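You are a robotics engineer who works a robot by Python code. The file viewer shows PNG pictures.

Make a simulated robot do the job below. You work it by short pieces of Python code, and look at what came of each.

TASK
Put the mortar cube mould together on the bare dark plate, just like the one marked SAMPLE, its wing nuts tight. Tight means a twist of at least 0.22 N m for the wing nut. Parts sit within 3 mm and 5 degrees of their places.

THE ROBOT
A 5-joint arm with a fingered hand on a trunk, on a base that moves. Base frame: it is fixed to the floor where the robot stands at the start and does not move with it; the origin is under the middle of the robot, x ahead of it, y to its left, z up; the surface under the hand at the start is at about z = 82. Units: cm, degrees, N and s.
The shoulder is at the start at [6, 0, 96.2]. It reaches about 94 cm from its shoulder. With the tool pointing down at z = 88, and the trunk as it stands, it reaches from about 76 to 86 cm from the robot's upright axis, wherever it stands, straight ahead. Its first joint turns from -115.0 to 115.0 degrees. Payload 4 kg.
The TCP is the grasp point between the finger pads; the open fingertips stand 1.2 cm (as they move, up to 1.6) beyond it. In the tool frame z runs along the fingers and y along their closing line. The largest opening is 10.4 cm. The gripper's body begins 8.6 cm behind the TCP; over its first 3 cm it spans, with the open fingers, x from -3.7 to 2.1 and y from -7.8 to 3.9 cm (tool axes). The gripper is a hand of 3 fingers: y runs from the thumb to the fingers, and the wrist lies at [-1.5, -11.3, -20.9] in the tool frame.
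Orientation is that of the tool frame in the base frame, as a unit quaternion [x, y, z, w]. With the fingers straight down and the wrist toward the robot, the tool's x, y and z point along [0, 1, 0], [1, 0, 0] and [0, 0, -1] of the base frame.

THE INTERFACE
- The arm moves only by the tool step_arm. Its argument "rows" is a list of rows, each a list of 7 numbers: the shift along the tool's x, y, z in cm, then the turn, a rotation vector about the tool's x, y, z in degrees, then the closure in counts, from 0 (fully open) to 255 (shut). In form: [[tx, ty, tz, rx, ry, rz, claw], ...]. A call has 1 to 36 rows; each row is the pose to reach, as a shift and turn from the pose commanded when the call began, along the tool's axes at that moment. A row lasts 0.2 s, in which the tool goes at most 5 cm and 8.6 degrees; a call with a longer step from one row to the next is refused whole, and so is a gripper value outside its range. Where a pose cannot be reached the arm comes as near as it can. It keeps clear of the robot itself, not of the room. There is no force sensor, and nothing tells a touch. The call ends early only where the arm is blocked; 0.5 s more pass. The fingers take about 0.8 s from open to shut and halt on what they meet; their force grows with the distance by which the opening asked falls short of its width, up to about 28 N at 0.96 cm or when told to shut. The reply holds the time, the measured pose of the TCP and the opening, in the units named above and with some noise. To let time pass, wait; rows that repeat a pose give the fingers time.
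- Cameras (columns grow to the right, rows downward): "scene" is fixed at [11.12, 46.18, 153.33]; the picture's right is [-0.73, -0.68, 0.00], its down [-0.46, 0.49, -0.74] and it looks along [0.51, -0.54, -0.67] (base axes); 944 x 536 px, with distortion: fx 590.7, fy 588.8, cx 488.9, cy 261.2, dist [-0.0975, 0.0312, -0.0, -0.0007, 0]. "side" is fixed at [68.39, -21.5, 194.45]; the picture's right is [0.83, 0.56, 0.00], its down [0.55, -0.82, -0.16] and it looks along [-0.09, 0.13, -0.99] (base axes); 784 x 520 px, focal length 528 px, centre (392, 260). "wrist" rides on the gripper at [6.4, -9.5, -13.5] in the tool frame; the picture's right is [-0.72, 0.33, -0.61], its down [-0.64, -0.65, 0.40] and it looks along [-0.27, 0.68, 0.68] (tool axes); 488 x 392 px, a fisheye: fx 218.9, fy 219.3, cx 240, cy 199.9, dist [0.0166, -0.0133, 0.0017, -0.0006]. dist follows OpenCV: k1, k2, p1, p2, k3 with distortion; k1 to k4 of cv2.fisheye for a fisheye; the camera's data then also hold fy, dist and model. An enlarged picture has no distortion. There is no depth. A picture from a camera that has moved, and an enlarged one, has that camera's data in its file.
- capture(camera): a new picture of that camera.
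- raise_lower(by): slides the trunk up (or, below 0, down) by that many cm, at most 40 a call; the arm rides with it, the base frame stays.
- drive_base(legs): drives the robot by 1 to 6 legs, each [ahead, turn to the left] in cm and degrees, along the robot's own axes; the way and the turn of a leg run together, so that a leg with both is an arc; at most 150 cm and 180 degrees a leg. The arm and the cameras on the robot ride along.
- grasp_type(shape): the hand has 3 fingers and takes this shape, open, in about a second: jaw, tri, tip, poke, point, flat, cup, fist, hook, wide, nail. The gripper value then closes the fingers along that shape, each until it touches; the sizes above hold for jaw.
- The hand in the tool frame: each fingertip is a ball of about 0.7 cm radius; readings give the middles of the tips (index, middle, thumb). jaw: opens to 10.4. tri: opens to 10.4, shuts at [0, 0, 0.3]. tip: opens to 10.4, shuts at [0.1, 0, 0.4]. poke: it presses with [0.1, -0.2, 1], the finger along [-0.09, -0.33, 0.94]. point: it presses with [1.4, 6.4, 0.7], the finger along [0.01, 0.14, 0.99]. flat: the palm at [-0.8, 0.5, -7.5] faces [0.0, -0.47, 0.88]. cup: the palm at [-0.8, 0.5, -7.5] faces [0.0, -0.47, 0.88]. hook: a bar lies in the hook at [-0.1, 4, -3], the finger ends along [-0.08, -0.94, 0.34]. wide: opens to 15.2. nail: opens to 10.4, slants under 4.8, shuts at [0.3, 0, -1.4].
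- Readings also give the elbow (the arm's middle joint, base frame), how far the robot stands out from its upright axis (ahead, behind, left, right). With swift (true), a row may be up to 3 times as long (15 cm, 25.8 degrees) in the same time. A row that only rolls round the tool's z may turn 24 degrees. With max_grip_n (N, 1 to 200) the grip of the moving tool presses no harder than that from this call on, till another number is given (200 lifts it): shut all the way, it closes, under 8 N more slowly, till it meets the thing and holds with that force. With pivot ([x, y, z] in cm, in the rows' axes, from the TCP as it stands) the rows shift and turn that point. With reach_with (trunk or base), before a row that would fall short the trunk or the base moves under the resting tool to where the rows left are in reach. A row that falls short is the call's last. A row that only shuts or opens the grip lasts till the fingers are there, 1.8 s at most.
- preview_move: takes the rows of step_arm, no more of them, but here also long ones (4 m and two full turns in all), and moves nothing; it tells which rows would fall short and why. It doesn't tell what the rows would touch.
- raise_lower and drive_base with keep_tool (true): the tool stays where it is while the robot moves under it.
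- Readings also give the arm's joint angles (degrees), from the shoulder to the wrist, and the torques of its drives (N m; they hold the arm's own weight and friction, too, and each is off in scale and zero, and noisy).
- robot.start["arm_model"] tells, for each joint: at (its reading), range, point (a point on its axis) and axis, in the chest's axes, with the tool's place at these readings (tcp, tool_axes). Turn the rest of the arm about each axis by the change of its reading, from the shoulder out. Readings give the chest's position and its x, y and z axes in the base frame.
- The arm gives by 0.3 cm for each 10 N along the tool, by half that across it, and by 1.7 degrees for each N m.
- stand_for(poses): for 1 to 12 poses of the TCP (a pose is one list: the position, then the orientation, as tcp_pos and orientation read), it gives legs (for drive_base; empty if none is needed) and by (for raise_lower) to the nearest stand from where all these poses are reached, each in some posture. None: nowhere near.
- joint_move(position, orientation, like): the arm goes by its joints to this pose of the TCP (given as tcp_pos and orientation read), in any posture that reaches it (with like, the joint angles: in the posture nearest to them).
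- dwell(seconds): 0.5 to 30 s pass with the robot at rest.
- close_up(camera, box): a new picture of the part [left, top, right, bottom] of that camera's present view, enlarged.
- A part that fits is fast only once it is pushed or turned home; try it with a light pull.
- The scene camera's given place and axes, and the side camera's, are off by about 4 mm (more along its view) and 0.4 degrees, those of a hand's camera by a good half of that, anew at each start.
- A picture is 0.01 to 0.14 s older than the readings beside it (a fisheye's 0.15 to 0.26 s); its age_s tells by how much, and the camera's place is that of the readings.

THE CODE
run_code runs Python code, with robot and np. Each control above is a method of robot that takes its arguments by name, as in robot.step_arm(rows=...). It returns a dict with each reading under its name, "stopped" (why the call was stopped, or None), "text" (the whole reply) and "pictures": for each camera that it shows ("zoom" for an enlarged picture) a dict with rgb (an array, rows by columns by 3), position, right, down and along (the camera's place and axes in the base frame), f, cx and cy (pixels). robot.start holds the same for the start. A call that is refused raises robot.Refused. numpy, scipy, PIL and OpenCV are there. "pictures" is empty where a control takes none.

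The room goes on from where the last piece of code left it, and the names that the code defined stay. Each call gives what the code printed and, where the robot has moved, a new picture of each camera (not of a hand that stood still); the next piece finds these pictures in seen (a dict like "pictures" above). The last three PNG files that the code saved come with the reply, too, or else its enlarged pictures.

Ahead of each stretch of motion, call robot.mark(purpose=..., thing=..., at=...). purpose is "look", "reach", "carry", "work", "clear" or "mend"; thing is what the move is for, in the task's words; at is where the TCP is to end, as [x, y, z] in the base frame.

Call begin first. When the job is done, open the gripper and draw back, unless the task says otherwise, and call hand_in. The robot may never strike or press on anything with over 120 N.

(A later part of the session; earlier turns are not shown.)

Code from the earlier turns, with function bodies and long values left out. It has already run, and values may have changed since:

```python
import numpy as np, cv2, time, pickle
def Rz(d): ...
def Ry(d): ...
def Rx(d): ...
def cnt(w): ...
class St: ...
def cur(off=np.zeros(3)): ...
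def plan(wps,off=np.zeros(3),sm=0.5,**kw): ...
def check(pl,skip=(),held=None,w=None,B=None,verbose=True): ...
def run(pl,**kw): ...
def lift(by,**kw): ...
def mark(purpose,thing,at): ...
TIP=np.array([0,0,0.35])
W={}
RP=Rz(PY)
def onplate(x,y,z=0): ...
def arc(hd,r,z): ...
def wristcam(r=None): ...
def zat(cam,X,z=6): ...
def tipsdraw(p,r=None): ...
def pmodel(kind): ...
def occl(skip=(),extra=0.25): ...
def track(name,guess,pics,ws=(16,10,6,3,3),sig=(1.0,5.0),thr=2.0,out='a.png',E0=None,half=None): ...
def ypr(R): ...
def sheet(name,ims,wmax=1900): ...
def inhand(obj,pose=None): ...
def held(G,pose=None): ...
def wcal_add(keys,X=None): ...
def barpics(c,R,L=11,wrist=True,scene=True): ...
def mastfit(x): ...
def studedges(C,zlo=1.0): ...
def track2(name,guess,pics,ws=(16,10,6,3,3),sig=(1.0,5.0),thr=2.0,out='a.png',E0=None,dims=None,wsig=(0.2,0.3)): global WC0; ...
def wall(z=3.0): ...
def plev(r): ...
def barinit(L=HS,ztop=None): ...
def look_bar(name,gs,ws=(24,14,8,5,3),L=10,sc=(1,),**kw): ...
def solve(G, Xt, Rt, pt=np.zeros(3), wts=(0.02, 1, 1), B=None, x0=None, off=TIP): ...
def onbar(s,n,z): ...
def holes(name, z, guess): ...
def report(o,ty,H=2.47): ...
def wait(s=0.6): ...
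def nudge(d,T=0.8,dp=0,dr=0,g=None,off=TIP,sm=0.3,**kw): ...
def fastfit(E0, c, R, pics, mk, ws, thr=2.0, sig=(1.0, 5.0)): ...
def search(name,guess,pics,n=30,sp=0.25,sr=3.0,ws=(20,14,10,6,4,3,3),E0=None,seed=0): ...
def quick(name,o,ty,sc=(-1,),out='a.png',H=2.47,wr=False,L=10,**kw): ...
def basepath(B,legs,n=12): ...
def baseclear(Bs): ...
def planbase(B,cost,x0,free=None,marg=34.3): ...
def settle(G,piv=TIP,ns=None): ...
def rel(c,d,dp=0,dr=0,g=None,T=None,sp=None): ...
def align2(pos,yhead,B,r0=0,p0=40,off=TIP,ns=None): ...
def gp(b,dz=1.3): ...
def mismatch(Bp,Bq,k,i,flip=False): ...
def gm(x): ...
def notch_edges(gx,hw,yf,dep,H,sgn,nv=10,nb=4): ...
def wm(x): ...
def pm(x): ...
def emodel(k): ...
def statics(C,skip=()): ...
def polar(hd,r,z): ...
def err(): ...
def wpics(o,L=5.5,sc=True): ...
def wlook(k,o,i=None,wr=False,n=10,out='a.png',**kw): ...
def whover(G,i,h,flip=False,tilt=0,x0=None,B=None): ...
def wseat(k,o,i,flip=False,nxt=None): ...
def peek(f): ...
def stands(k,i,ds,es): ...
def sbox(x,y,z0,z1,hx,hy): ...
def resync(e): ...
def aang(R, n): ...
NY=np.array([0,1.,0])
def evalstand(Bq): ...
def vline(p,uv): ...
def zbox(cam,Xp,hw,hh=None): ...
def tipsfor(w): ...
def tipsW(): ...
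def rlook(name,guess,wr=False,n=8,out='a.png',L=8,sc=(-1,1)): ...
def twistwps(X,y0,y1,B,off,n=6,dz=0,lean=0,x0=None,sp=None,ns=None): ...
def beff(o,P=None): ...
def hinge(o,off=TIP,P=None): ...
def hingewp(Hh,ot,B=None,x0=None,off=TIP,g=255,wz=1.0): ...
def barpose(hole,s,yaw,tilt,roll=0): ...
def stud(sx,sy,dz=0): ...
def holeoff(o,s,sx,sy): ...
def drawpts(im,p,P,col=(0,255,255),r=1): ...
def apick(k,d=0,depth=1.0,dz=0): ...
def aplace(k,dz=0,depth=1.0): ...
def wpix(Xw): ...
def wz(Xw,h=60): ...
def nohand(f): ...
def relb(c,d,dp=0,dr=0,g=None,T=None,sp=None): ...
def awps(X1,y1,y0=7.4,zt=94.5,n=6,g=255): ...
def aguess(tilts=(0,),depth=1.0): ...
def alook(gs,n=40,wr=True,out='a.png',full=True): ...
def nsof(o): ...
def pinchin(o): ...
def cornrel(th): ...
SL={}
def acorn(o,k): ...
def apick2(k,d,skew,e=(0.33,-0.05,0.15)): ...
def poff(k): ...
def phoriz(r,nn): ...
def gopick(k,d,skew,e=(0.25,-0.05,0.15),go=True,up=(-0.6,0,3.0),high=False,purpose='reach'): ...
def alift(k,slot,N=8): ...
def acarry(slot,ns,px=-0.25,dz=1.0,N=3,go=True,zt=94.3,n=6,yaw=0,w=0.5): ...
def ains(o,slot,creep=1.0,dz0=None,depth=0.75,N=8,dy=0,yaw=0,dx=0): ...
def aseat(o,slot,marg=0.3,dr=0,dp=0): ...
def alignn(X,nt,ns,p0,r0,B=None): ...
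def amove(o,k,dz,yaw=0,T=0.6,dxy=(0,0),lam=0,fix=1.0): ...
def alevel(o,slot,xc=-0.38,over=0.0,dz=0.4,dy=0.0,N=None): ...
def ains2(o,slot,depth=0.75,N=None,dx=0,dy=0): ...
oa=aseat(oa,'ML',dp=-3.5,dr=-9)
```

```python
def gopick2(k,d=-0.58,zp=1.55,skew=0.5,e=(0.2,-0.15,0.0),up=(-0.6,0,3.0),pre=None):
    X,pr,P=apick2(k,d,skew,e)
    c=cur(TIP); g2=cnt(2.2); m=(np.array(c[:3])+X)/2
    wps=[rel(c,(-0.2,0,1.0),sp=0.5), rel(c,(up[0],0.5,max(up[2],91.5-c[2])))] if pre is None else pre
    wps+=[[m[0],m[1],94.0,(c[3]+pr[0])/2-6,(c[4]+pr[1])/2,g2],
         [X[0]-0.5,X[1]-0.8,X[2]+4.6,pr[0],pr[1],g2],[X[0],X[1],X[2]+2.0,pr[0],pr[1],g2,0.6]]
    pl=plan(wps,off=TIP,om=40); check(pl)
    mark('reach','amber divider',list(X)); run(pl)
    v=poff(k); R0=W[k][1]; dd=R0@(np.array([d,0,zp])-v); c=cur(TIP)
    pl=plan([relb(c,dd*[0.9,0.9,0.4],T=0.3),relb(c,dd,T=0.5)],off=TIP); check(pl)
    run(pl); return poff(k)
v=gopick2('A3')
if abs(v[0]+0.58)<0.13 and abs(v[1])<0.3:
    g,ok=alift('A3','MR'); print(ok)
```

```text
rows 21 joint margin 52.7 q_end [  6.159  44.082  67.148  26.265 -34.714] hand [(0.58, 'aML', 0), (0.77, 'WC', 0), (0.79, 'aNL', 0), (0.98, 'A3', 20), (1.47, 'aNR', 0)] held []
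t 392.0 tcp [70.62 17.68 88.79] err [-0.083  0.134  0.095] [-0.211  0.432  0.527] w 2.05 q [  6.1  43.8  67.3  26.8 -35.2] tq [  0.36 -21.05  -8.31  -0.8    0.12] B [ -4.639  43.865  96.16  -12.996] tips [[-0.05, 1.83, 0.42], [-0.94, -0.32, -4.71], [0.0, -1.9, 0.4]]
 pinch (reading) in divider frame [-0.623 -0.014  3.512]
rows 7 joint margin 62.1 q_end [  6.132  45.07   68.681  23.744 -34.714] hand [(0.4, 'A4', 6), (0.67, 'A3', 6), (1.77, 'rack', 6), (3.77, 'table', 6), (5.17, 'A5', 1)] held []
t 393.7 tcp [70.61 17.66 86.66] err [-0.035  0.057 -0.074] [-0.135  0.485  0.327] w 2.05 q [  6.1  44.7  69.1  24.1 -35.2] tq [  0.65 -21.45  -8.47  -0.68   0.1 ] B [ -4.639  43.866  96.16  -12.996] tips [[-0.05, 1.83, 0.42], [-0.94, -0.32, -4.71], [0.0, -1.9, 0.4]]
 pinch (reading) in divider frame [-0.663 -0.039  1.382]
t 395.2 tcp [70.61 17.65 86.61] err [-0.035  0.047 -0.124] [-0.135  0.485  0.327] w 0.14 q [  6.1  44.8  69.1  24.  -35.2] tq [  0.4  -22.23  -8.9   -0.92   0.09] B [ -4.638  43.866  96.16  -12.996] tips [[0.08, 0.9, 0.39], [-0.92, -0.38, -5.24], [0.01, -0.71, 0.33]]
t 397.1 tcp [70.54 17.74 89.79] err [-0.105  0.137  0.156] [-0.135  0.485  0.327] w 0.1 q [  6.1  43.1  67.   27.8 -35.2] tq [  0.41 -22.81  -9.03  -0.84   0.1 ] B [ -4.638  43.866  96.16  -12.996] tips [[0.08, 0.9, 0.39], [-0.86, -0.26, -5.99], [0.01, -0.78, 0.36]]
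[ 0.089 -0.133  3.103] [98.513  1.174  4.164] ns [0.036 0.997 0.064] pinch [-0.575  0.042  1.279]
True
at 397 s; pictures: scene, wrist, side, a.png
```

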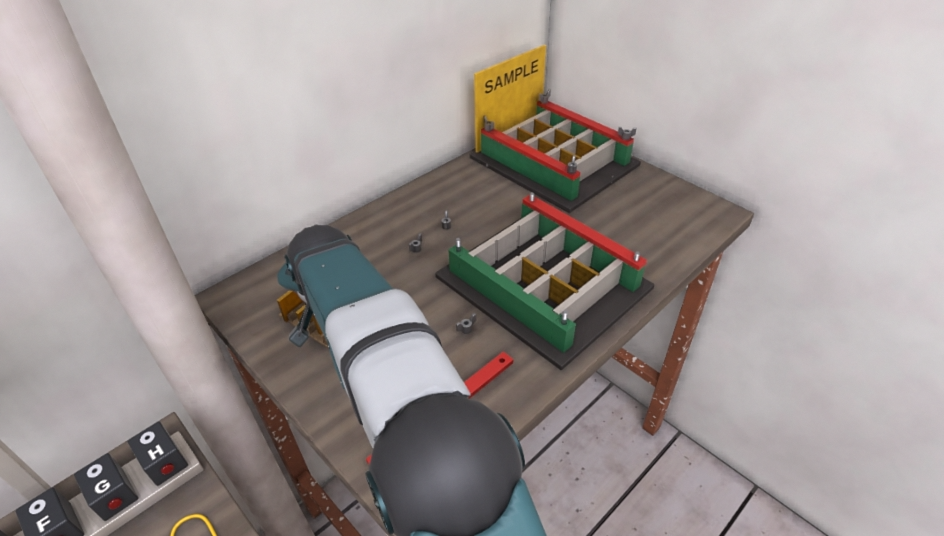

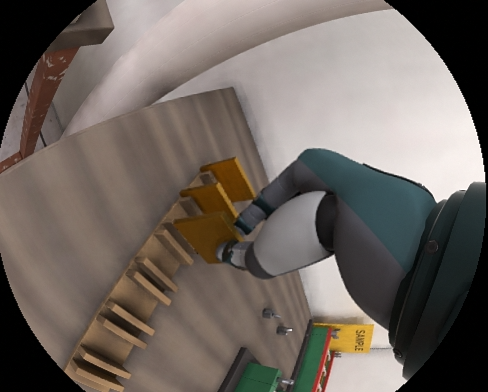

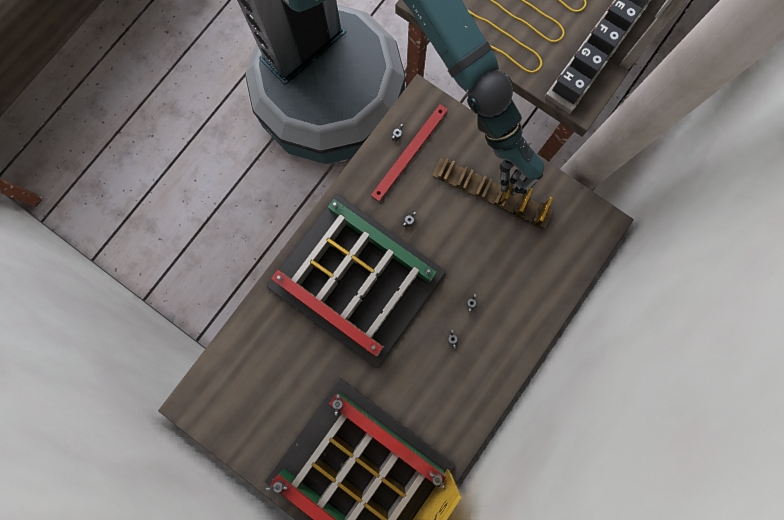

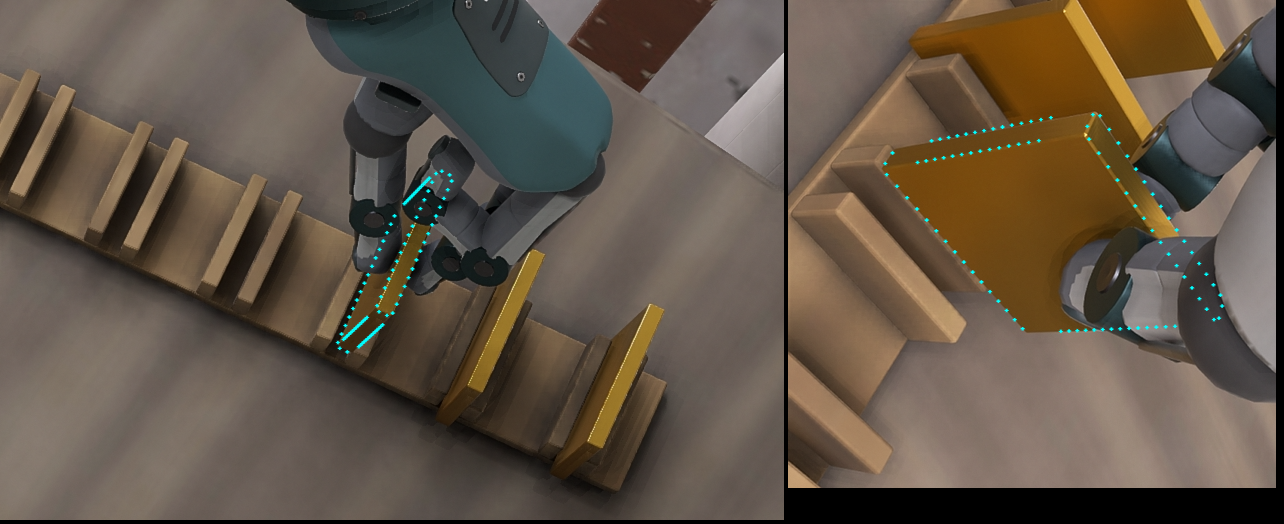

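```python
def acarry(slot,ns,px=-0.3,dz=1.1,N=3,go=True,zt=94.3,n=6,yaw=0,w=0.5,lam=0):
    m,yw,_=SL[slot]
    X1=onplate(m[0]+px,m[1]+0.03-0.05*lam,4.94+dz+3.97)
    c=cur(TIP); X0=np.array(c[:3]); p,r=c[3:5]; r0=r
    ns=np.array(ns,float); ns/=np.linalg.norm(ns)
    (p1,r1),P,res=alignn(X1,RP@Rz(yw+yaw)@Rx(lam)@np.array([0,-1.,0]),ns,58,65)
    ph=phoriz(r1,ns)
    wps=[]
    for i in range(1,n):
        s=i/n
        X=X0+(X1-X0)*np.array([s,s,0]); X[2]=(zt if s>0.3 else zt-1.2)
        if i==n-1: X[2]=min(zt,X1[2]+1.2)
        u=min(1,s*n/(n-0.7))
        nn=NY*(1-u)+ns*u; r=r0+(r1-r0)*u
        wps.append([*X,phoriz(r,nn)+(p1-ph)*u**2,r,255])
    wps.append([*X1,p1,r1,255,0.7])
    pl=plan(wps,off=TIP,om=36); check(pl)
    print(' p,r',np.round([w_[3:5] for w_ in wps],1).tolist(),'final lean',np.degrees(np.arccos(-P[1][2,2])),res)
    if not go: return pl
    run(pl,max_grip_n=N); wait(w)
    gs=aguess((0,6,-6,12,-12,-20,20))
    gs=[(g[0]+RP@np.array([0.25,0.25,0]),g[1]@Rx(l)) for g in gs for l in ((0,lam) if lam else (0,))]
    o=alook(gs,n=84); acorn(o,slot); print(' ns',nsof(o),'pinch',pinchin(o))
    return o
pl=acarry('FL',(0.055,1,0.08),lam=6,go=False)
c_=pl[-1]
oa=acarry('FL',(0.055,1,0.08),lam=6)
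```

```text
rows 23 joint margin 50.8 q_end [32.733 43.786 76.9   -3.979 77.408] hand [(3.4, 'A4', 0), (3.94, 'sFL', 16), (4.67, 'WD', 22), (4.89, 'rack', 0), (4.99, 'aML', 22)] held []
 p,r [[38.4, -13.6], [37.6, 7.6], [39.9, 28.8], [46.3, 49.9], [58.4, 71.1], [63.3, 77.4]] final lean 61.57110616868337 7.159229762235583e-11
rows 23 joint margin 50.8 q_end [32.733 43.786 76.9   -3.979 77.408] hand [(3.4, 'A4', 0), (3.94, 'sFL', 16), (4.67, 'WD', 22), (4.89, 'rack', 0), (4.99, 'aML', 22)] held []
 p,r [[38.4, -13.6], [37.6, 7.6], [39.9, 28.8], [46.3, 49.9], [58.4, 71.1], [63.3, 77.4]] final lean 61.57110616868337 7.159229762235583e-11
t 402.2 tcp [ 59.77 -12.11  93.47] err [ 0.063 -0.018  0.223] [-0.119  0.473  0.179] w 0.15 q [32.7 43.4 77.1 -3.6 77. ] tq [  0.51 -22.37  -8.95  -1.26   0.08] B [ -4.639  43.866  96.16  -12.996] tips [[0.08, 0.9, 0.39], [-0.82, -0.23, -5.39], [-0.12, -0.92, 0.34]]
t 402.7 tcp [ 59.77 -12.11  93.47] err [ 0.063 -0.018  0.223] [-0.119  0.473  0.179] w 0.15 q [32.7 43.4 77.1 -3.5 77. ] tq [  0.56 -22.79  -9.03  -1.34   0.07] B [ -4.639  43.866  96.16  -12.996] tips [[0.08, 0.9, 0.39], [-0.82, -0.23, -5.39], [-0.12, -0.92, 0.34]]
A c [ 60.376 -12.115  91.356] plate [6.264 2.679 8.286] ypr [-1.407 -2.961  2.553] moved [-0.005  0.003  0.014  0.143 -0.158 -0.096] sd [0.012 0.01  0.017 0.215 0.277 0.196] fit 196 0.93 540 0.89 wcam [-0.232  0.392  0.283 -0.068  0.194 -0.012]
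 near corner off [ 0.195 -0.062  0.739] far corner off [ 0.185 -0.243  1.023] yaw/tilt/lean [-1.89 -2.96  2.55]
 ns [0.093 0.995 0.024] pinch [-0.271  0.057  1.74 ]
at 403 s; pictures: scene, wrist, side, a.png
```

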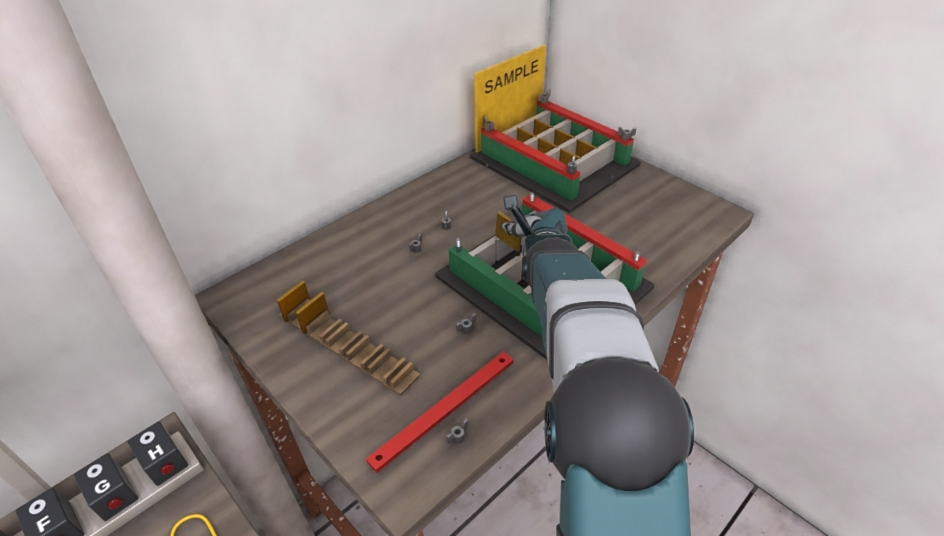

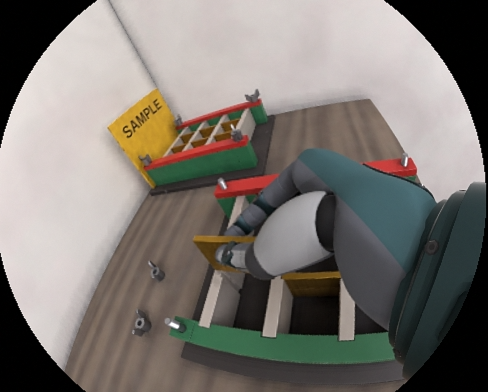

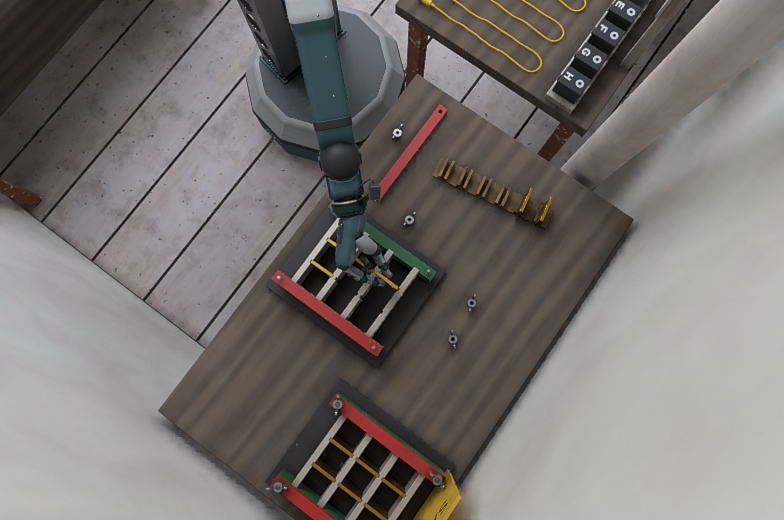

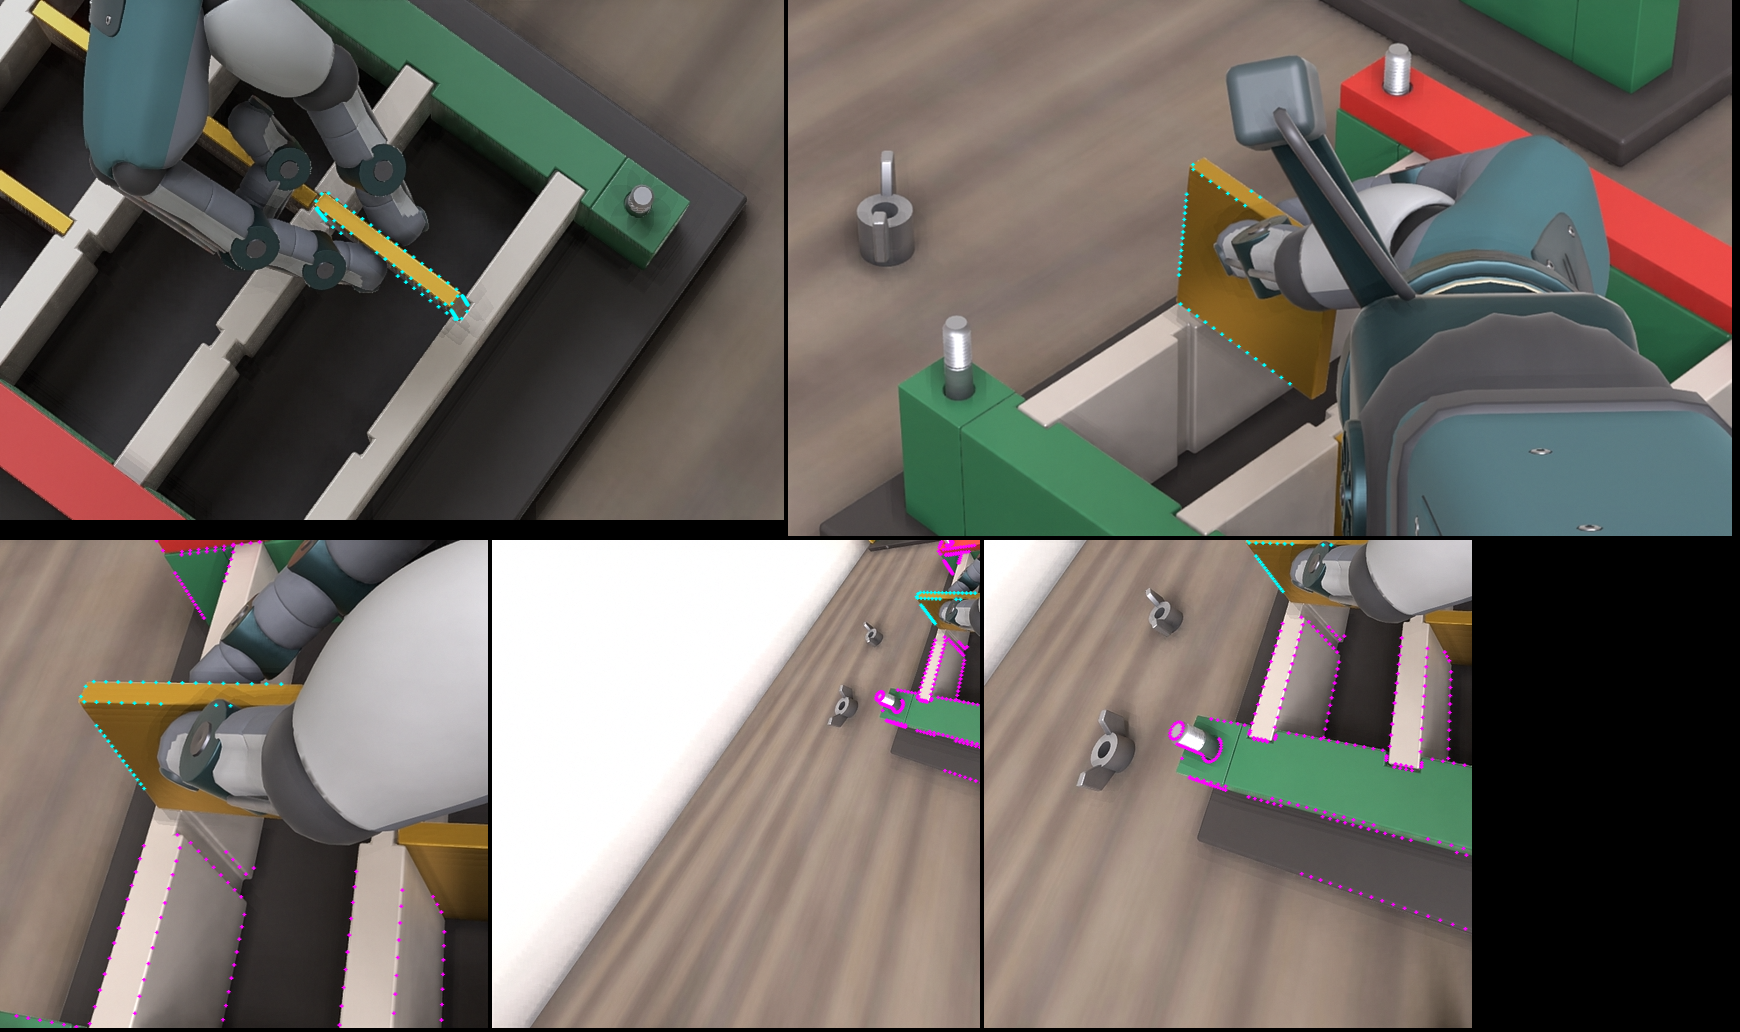

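```python
def ahover(o,slot,lam=0,dz=0.45,creep=0.5,yaw=0):
    yw=SL[slot][1]+yaw
    wp,h=amove(o,slot,dz,yaw=yw,lam=lam)
    th=ypr((RP@Rz(yw)).T@h[1])[1]+creep; e=abs(2.75*np.sin(np.radians(th))); dz=max(dz,e+0.25)
    wp,h=amove(o,slot,dz,yaw=yw,lam=lam,dxy=(dz*np.tan(np.radians(th))+4.1*np.radians(creep),0),T=0.7)
    pl=plan([wp],off=TIP); check(pl); run(pl); wait(0.5)
    o=alook([h,(h[0],h[1]@Ry(3))],n=50); acorn(o,slot); print(' ns',nsof(o),'pinch',pinchin(o))
    return o
oa=ahover(oa,'FL',lam=1.2)
```

```text
move [ 0.062  0.237 -0.408] dp,dr -1.58 -3.73 -> ypr [0.47 0.44 1.2 ]
 move [ 0.1    0.237 -0.408] dp,dr -1.53 -3.68 -> ypr [0.47 0.38 1.2 ]
rows 6 joint margin 61.8 q_end [32.584 44.032 75.766 -1.559 73.729] hand [(4.56, 'WD', 5), (4.71, 'WB', 5), (4.79, 'aML', 5), (5.75, 'G1', 5), (5.96, 'WC', 0)] held []
t 404.2 tcp [ 59.97 -11.84  93.14] err [0.143 0.026 0.284] [0.02  0.345 0.176] w 0.15 q [32.5 43.7 75.7 -0.9 73.4] tq [  0.39 -22.3   -9.12  -1.25   0.12] B [ -4.639  43.866  96.16  -12.996] tips [[0.08, 0.9, 0.39], [-0.82, -0.23, -5.39], [0.04, -0.86, 0.27]]
t 404.7 tcp [ 59.97 -11.84  93.13] err [0.143 0.026 0.274] [0.02  0.345 0.176] w 0.15 q [32.5 43.7 75.7 -0.9 73.4] tq [  0.27 -22.74  -8.94  -1.36   0.11] B [ -4.639  43.866  96.16  -12.996] tips [[0.08, 0.9, 0.39], [-0.82, -0.23, -5.39], [0.04, -0.86, 0.27]]
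A c [ 60.518 -11.852  91.049] plate [6.396 2.948 7.979] ypr [-0.512 -0.168  2.498] moved [ 0.026 -0.016 -0.048 -0.564 -0.414 -0.108] sd [0.011 0.011 0.019 0.229 0.274 0.214] fit 196 0.94 543 0.87 wcam [-0.179  0.339  0.317  0.056  0.212 -0.019]
 near corner off [0.202 0.165 0.563] far corner off [0.202 0.069 0.579] yaw/tilt/lean [-0.99 -0.17  2.5 ]
 ns [0.065 0.998 0.022] pinch [-0.387  0.023  1.625]
at 405 s; pictures: scene, wrist, side, a.png
```

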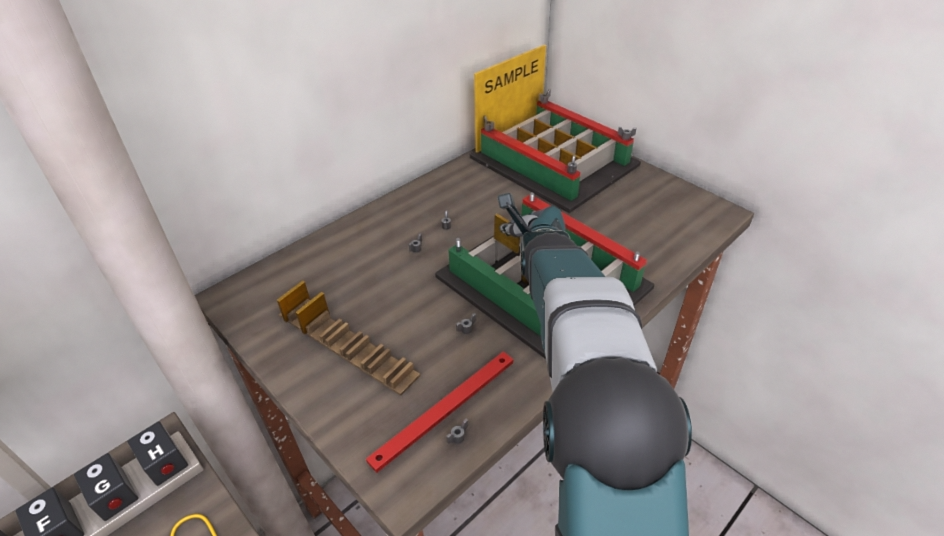

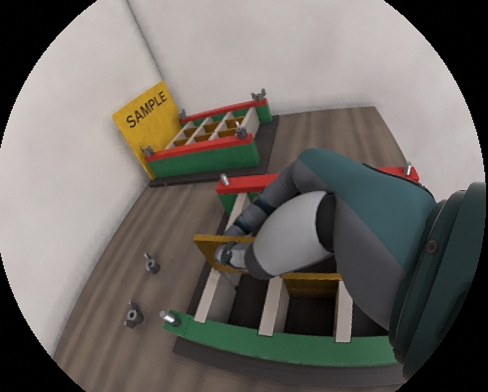

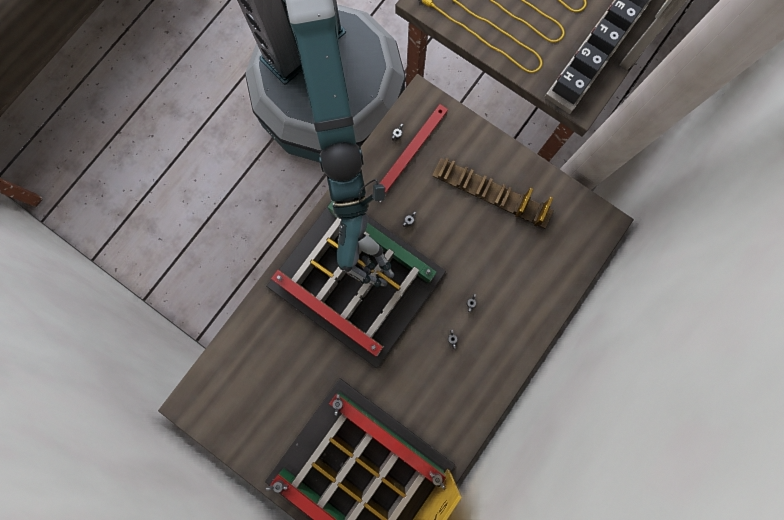

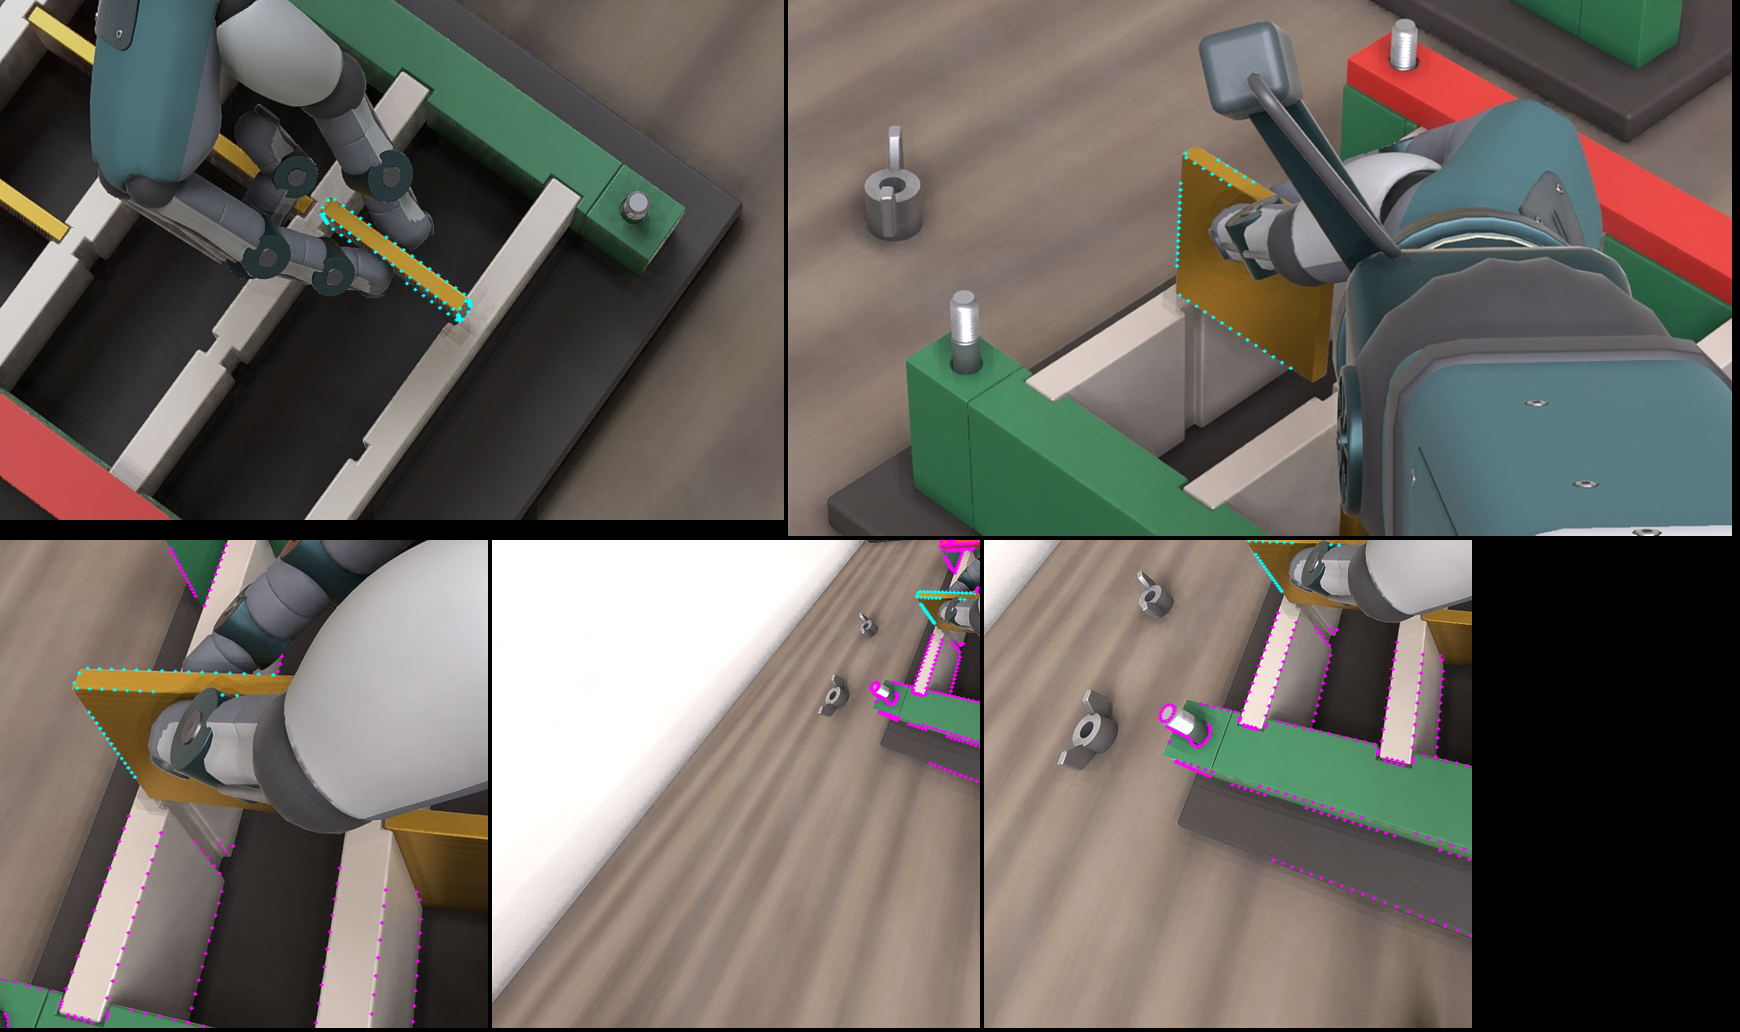

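```python
def ains3(o,slot,depth=0.75,creep=0.0,dx=0,dy=0,fix=0.85,lam=None):
    m,yw,_=SL[slot]; R=RP@Rz(yw)
    if lam is None: lam=np.degrees(np.arcsin((R.T@o[1][:,1])[2]*np.sign((R.T@o[1][:,1])[1])))
    wp,h=amove(o,slot,0.3,yaw=yw,lam=lam,fix=fix)
    th=ypr(R.T@h[1])[1]+creep; t=np.tan(np.radians(th)); l=np.tan(np.radians(lam)); e=abs(2.75*np.sin(np.radians(th))); z1=e+0.25
    wp,h=amove(o,slot,z1,yaw=yw,lam=lam,fix=fix,dxy=(z1*t+4.1*np.radians(creep)+dx,0.15*l+dy),T=0.6)
    D=z1+max(depth,e+0.35); d2=RP@np.array([-D*t,0.4*depth*l,-D])
    wp2=list(wp); wp2[:3]=np.array(wp[:3])+d2; wp2[6]=-0.9
    pl=plan([wp,wp2],off=TIP,sm=0.2); check(pl); run(pl); wait(0.5)
    c1=h[0]+d2
    o=alook([(c1,h[1]),(c1+[0,0,0.6],R@Rx(lam)),(c1+[0,0,0.4],h[1]@Ry(6)),(c1+[0,0,0.4],h[1]@Ry(-6))],n=60)
    acorn(o,slot); print(' ns',nsof(o),'pinch',pinchin(o))
    return o
oa=ains3(oa,'FL')
```

```text
move [-0.008 -0.123 -0.257] dp,dr -1.93 -2.09 -> ypr [0.43 2.49 2.49]
 move [ 0.006 -0.117 -0.188] dp,dr -1.92 -2.07 -> ypr [0.43 2.46 2.49]
rows 9 joint margin 62.1 q_end [32.668 45.232 74.434  0.488 71.661] hand [(3.42, 'WD', 8), (3.64, 'WB', 8), (3.67, 'aML', 8), (4.77, 'G1', 8)] held []
t 406.8 tcp [ 59.83 -11.9   91.66] err [0.042 0.073 0.098] [-0.295  0.303  0.226] w 0.15 q [32.6 44.9 74.7  0.6 71.3] tq [  0.27 -22.22  -9.16  -1.36   0.12] B [ -4.639  43.866  96.16  -12.996] tips [[0.08, 0.9, 0.39], [-0.82, -0.23, -5.39], [0.04, -0.86, 0.27]]
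t 407.3 tcp [ 59.84 -11.91  91.65] err [0.052 0.063 0.088] [-0.3    0.148  0.217] w 0.15 q [32.6 44.9 74.7  0.5 71.3] tq [  0.21 -22.89  -8.92  -1.29   0.1 ] B [ -4.639  43.866  96.16  -12.996] tips [[0.08, 0.9, 0.39], [-0.82, -0.23, -5.39], [0.04, -0.86, 0.27]]
A c [ 60.41  -11.983  89.581] plate [6.294 2.813 6.511] ypr [0.427 1.568 2.202] moved [ 0.054 -0.032 -0.103 -1.054 -1.571  0.419] sd [0.015 0.013 0.02  0.243 0.333 0.217] fit 173 0.94 560 0.89 wcam [-0.214  0.19   0.308 -0.174  0.239 -0.046]
 near corner off [ 0.023 -0.028 -0.821] far corner off [ 0.021 -0.033 -0.971] yaw/tilt/lean [-0.05  1.57  2.2 ]
 ns [0.07  0.997 0.02 ] pinch [-0.382  0.058  1.773]
at 407 s; pictures: scene, wrist, side, a.png
```

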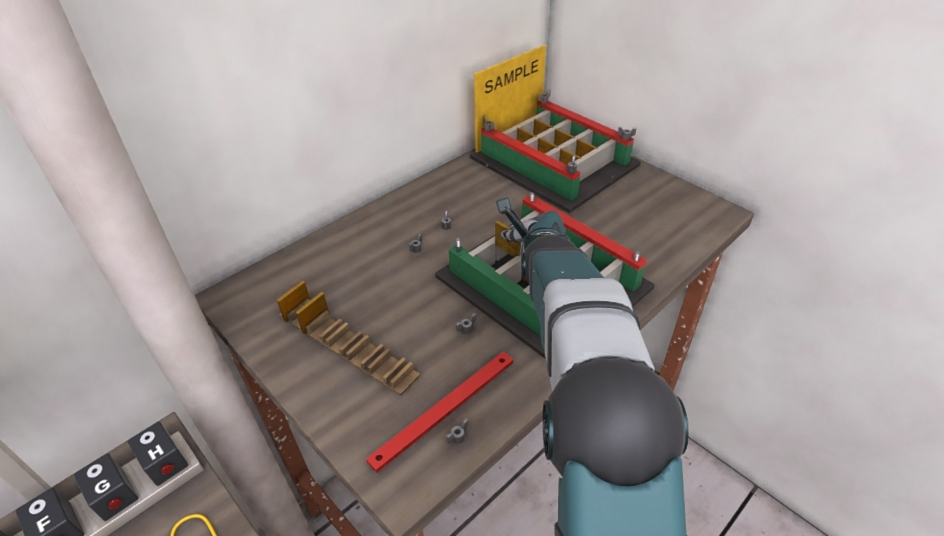

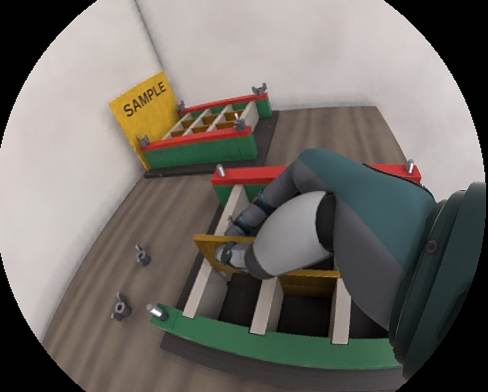

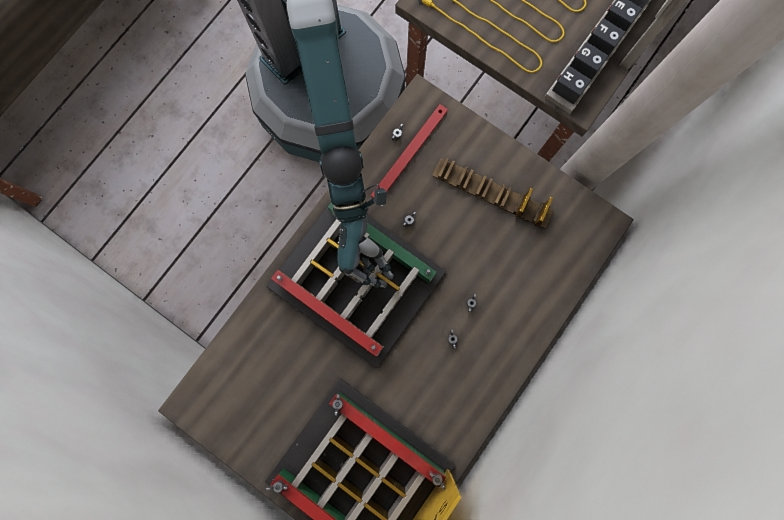

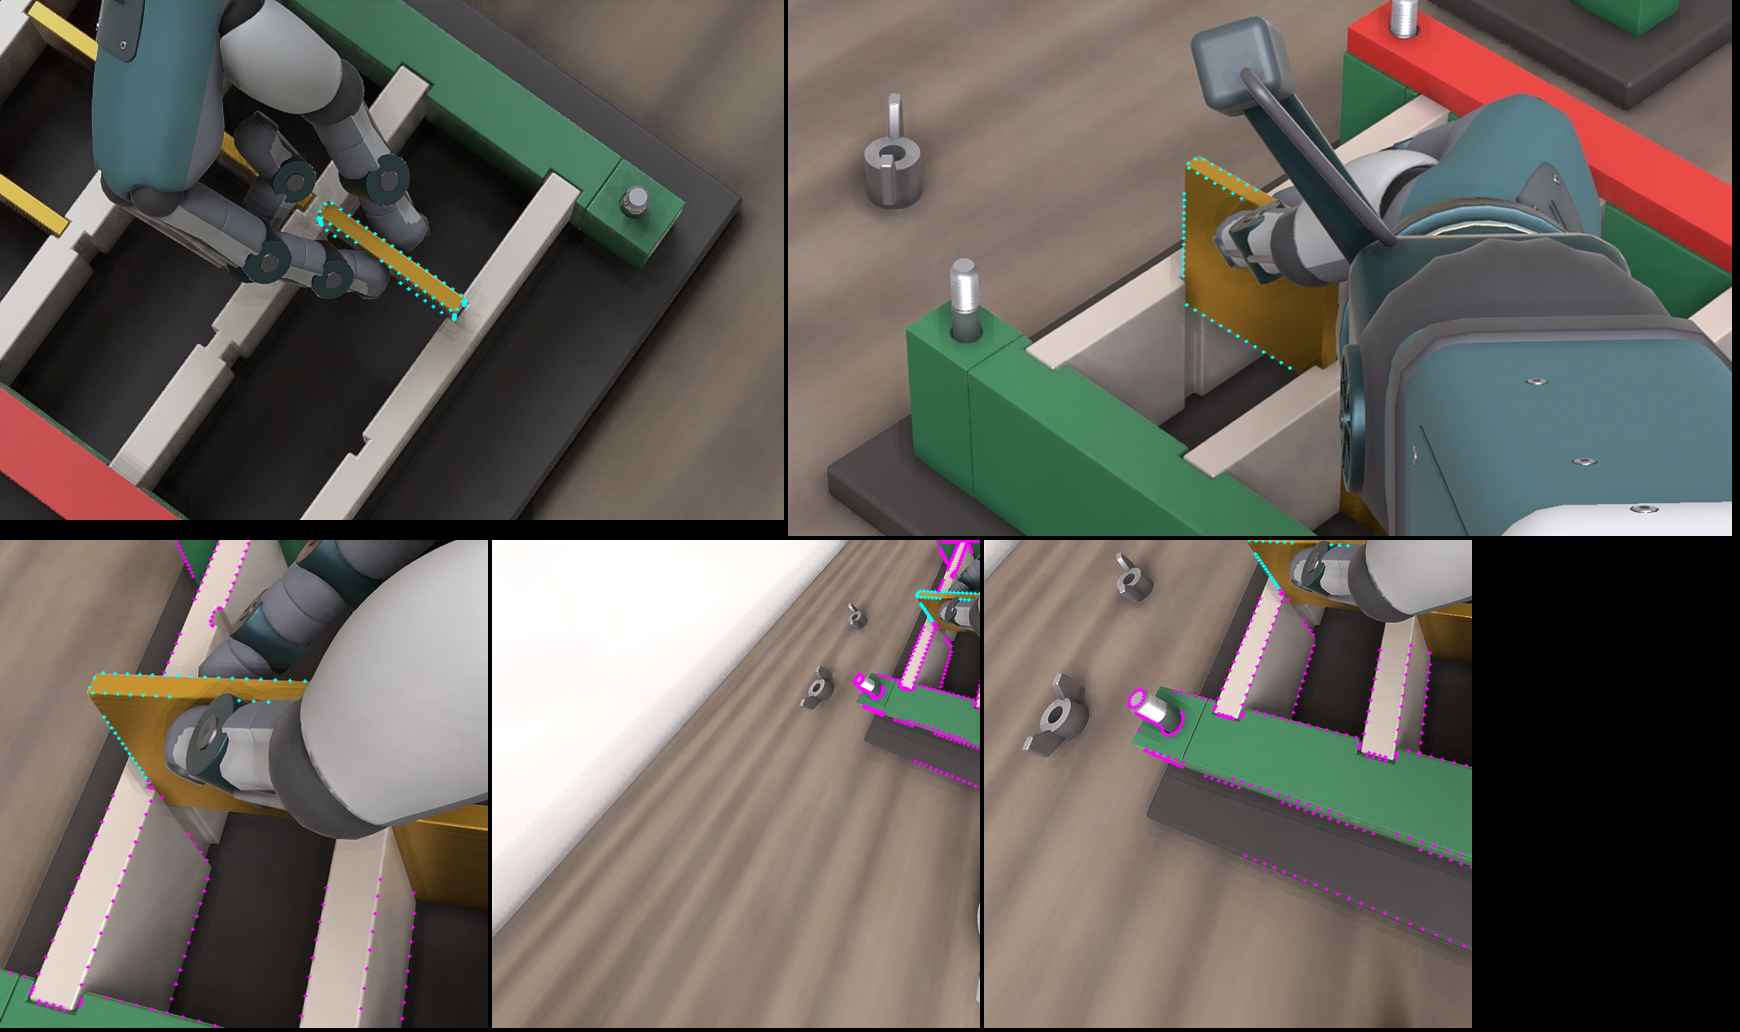

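```python
oa=aseat(oa,'FL',dp=-1,dr=-5)
```

```text
seat move [-0.14  0.19 -4.05] release height 0.5 [(0.31, 'WD'), (0.45, 'aML'), (1.65, 'G1')]
t 409.9 tcp [ 59.71 -11.64  88.19] err [0.04  0.14  0.161] [-0.243  0.324  0.168] w 0.04 q [32.6 47.4 75.3 -1.5 66.1] tq [  0.35 -23.62  -8.36  -1.26   0.11] B [ -4.639  43.866  96.16  -12.996] tips [[0.08, 0.9, 0.39], [-0.82, -0.25, -5.54], [0.04, -0.86, 0.27]]
t 411.2 tcp [ 59.72 -11.64  88.18] err [0.05  0.14  0.151] [-0.293  0.323  0.271] w 1.91 q [32.6 47.5 75.2 -1.5 66.1] tq [  0.42 -21.93  -8.11  -0.99   0.06] B [ -4.639  43.866  96.16  -12.996] tips [[0.01, 1.68, 0.39], [-0.88, -0.49, -4.89], [0.05, -1.85, 0.32]]
A c [ 60.232 -11.854  85.5  ] plate [6.11  2.935 2.43 ] ypr [ 0.911 -0.033 -0.019] moved [ 0.032 -0.018  0.235  0.043 -0.863  0.119] sd [0.017 0.007 0.014 0.15  0.414 0.192] fit 154 0.97 604 0.89 wcam [-0.039  0.5    0.347  0.138 -0.014  0.274]
 near corner off [-0.092 -0.023 -4.982] far corner off [-0.092  0.018 -4.978] yaw/tilt/lean [ 0.43 -0.03 -0.02]
 top edge z above walls -0.039993084312999194
at 411 s; pictures: scene, wrist, side, a.png
```

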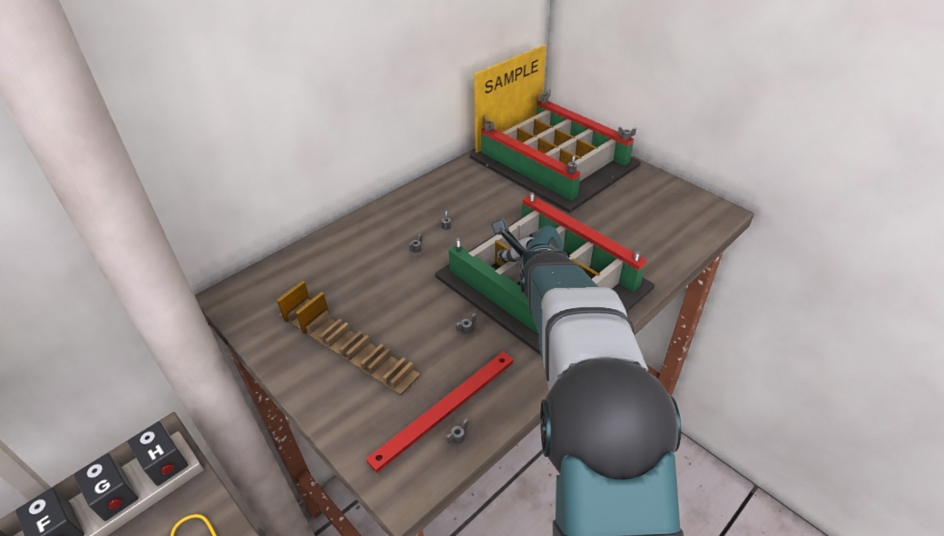

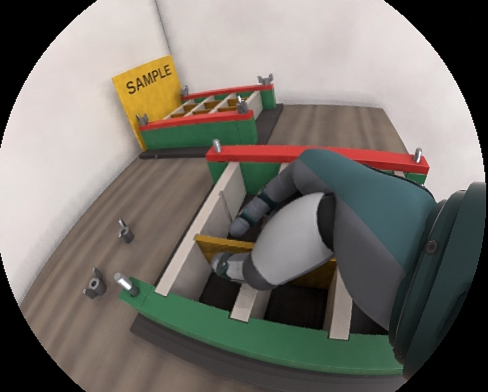

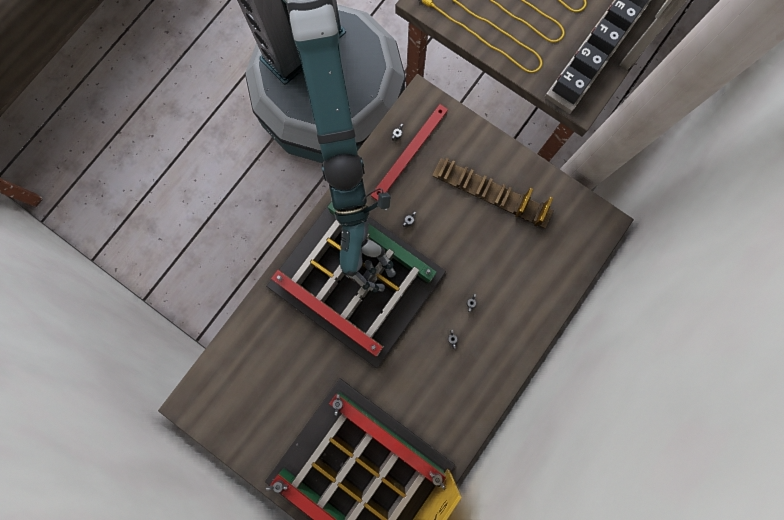

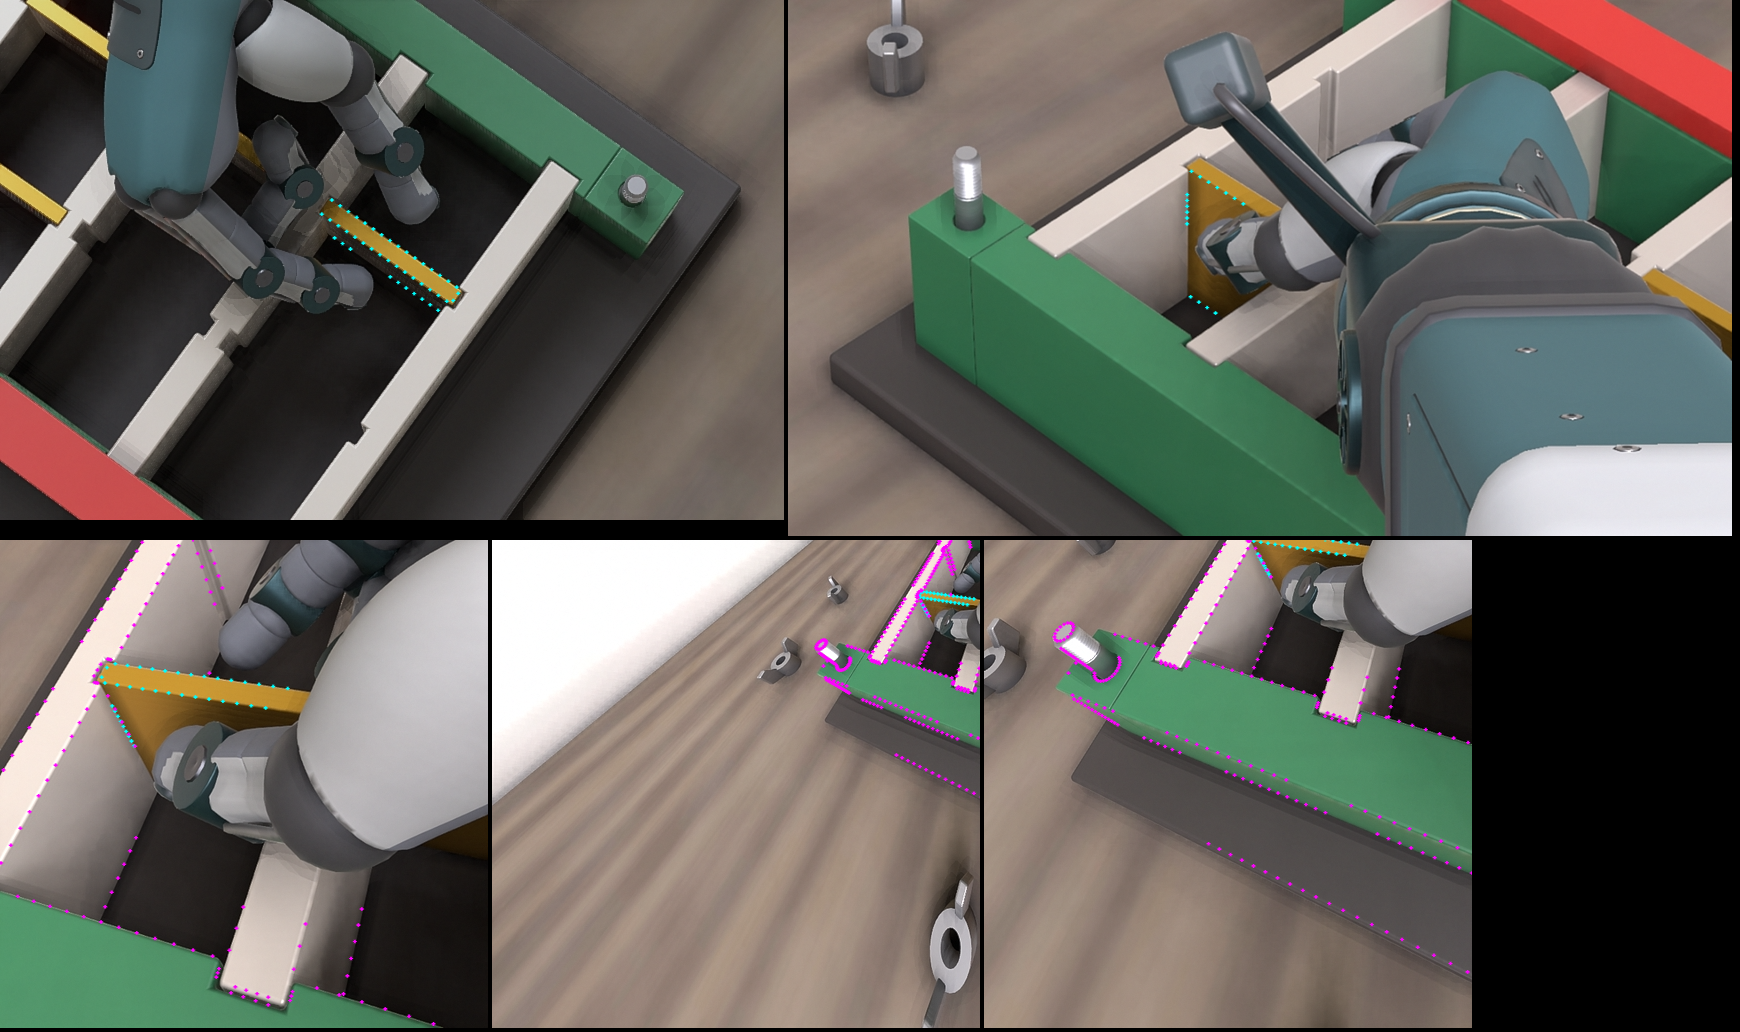

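```python
v=gopick2('A4',d=-0.62,zp=1.58)
if abs(v[0]+0.66)<0.13 and abs(v[1])<0.3:
    g,ok=alift('A4','FR'); print(ok)
```

```text
rows 21 joint margin 46.1 q_end [  4.793  54.019  48.948  35.141 -32.87 ] hand [(0.58, 'aFL', 0), (0.72, 'WD', 0), (0.85, 'aML', 0), (0.95, 'A4', 20), (1.65, 'A5', 20)] held []
t 415.9 tcp [74.89 18.15 88.75] err [-0.348  0.082  0.032] [-0.111  0.422  0.108] w 2.02 q [  4.7  53.3  50.1  35.1 -33.1] tq [  0.45 -23.03  -8.83  -0.75   0.12] B [ -4.639  43.866  96.16  -12.996] tips [[0.01, 1.68, 0.39], [-0.82, -0.33, -4.77], [0.0, -1.87, 0.28]]
 pinch (reading) in divider frame [-0.653  0.258  3.505]
rows 7 joint margin 46.8 q_end [  4.689  55.354  49.609  33.146 -32.871] hand [(0.11, 'A5', 6), (0.34, 'A4', 6), (1.82, 'rack', 6), (3.82, 'table', 6), (5.32, 'pole', 1)] held []
t 417.4 tcp [75.28 18.32 86.76] err [-0.206  0.183 -0.032] [ 0.148  0.345 -0.063] w 2.02 q [  4.6  54.8  50.4  33.2 -32.9] tq [  0.29 -23.85  -8.21  -0.8    0.11] B [ -4.639  43.866  96.16  -12.996] tips [[0.01, 1.68, 0.39], [-0.82, -0.33, -4.77], [0.0, -1.87, 0.28]]
 pinch (reading) in divider frame [-0.537 -0.154  1.515]
t 418.9 tcp [75.28 18.31 86.71] err [-0.206  0.173 -0.082] [ 0.148  0.345 -0.063] w 0.38 q [  4.6  54.9  50.4  33.2 -32.9] tq [  0.58 -23.79  -8.67  -0.92   0.09] B [ -4.639  43.866  96.16  -12.996] tips [[0.07, 0.71, 0.38], [-0.82, -0.45, -5.16], [0.05, -0.89, 0.18]]
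t 421.0 tcp [75.27 18.27 89.61] err [-0.216  0.133 -0.082] [0.059 0.274 0.036] w 0.23 q [  4.6  53.8  47.7  37.  -32.9] tq [  0.21 -24.27  -9.17  -0.86   0.12] B [ -4.639  43.866  96.16  -12.996] tips [[0.07, 0.71, 0.38], [-0.74, -0.28, -5.83], [0.01, -0.86, 0.26]]
[0.173 0.009 2.597] [98.032  2.022  7.374] ns [0.043 0.992 0.121] pinch [-0.812 -0.021  1.827]
True
at 421 s; pictures: scene, wrist, side, a.png
```

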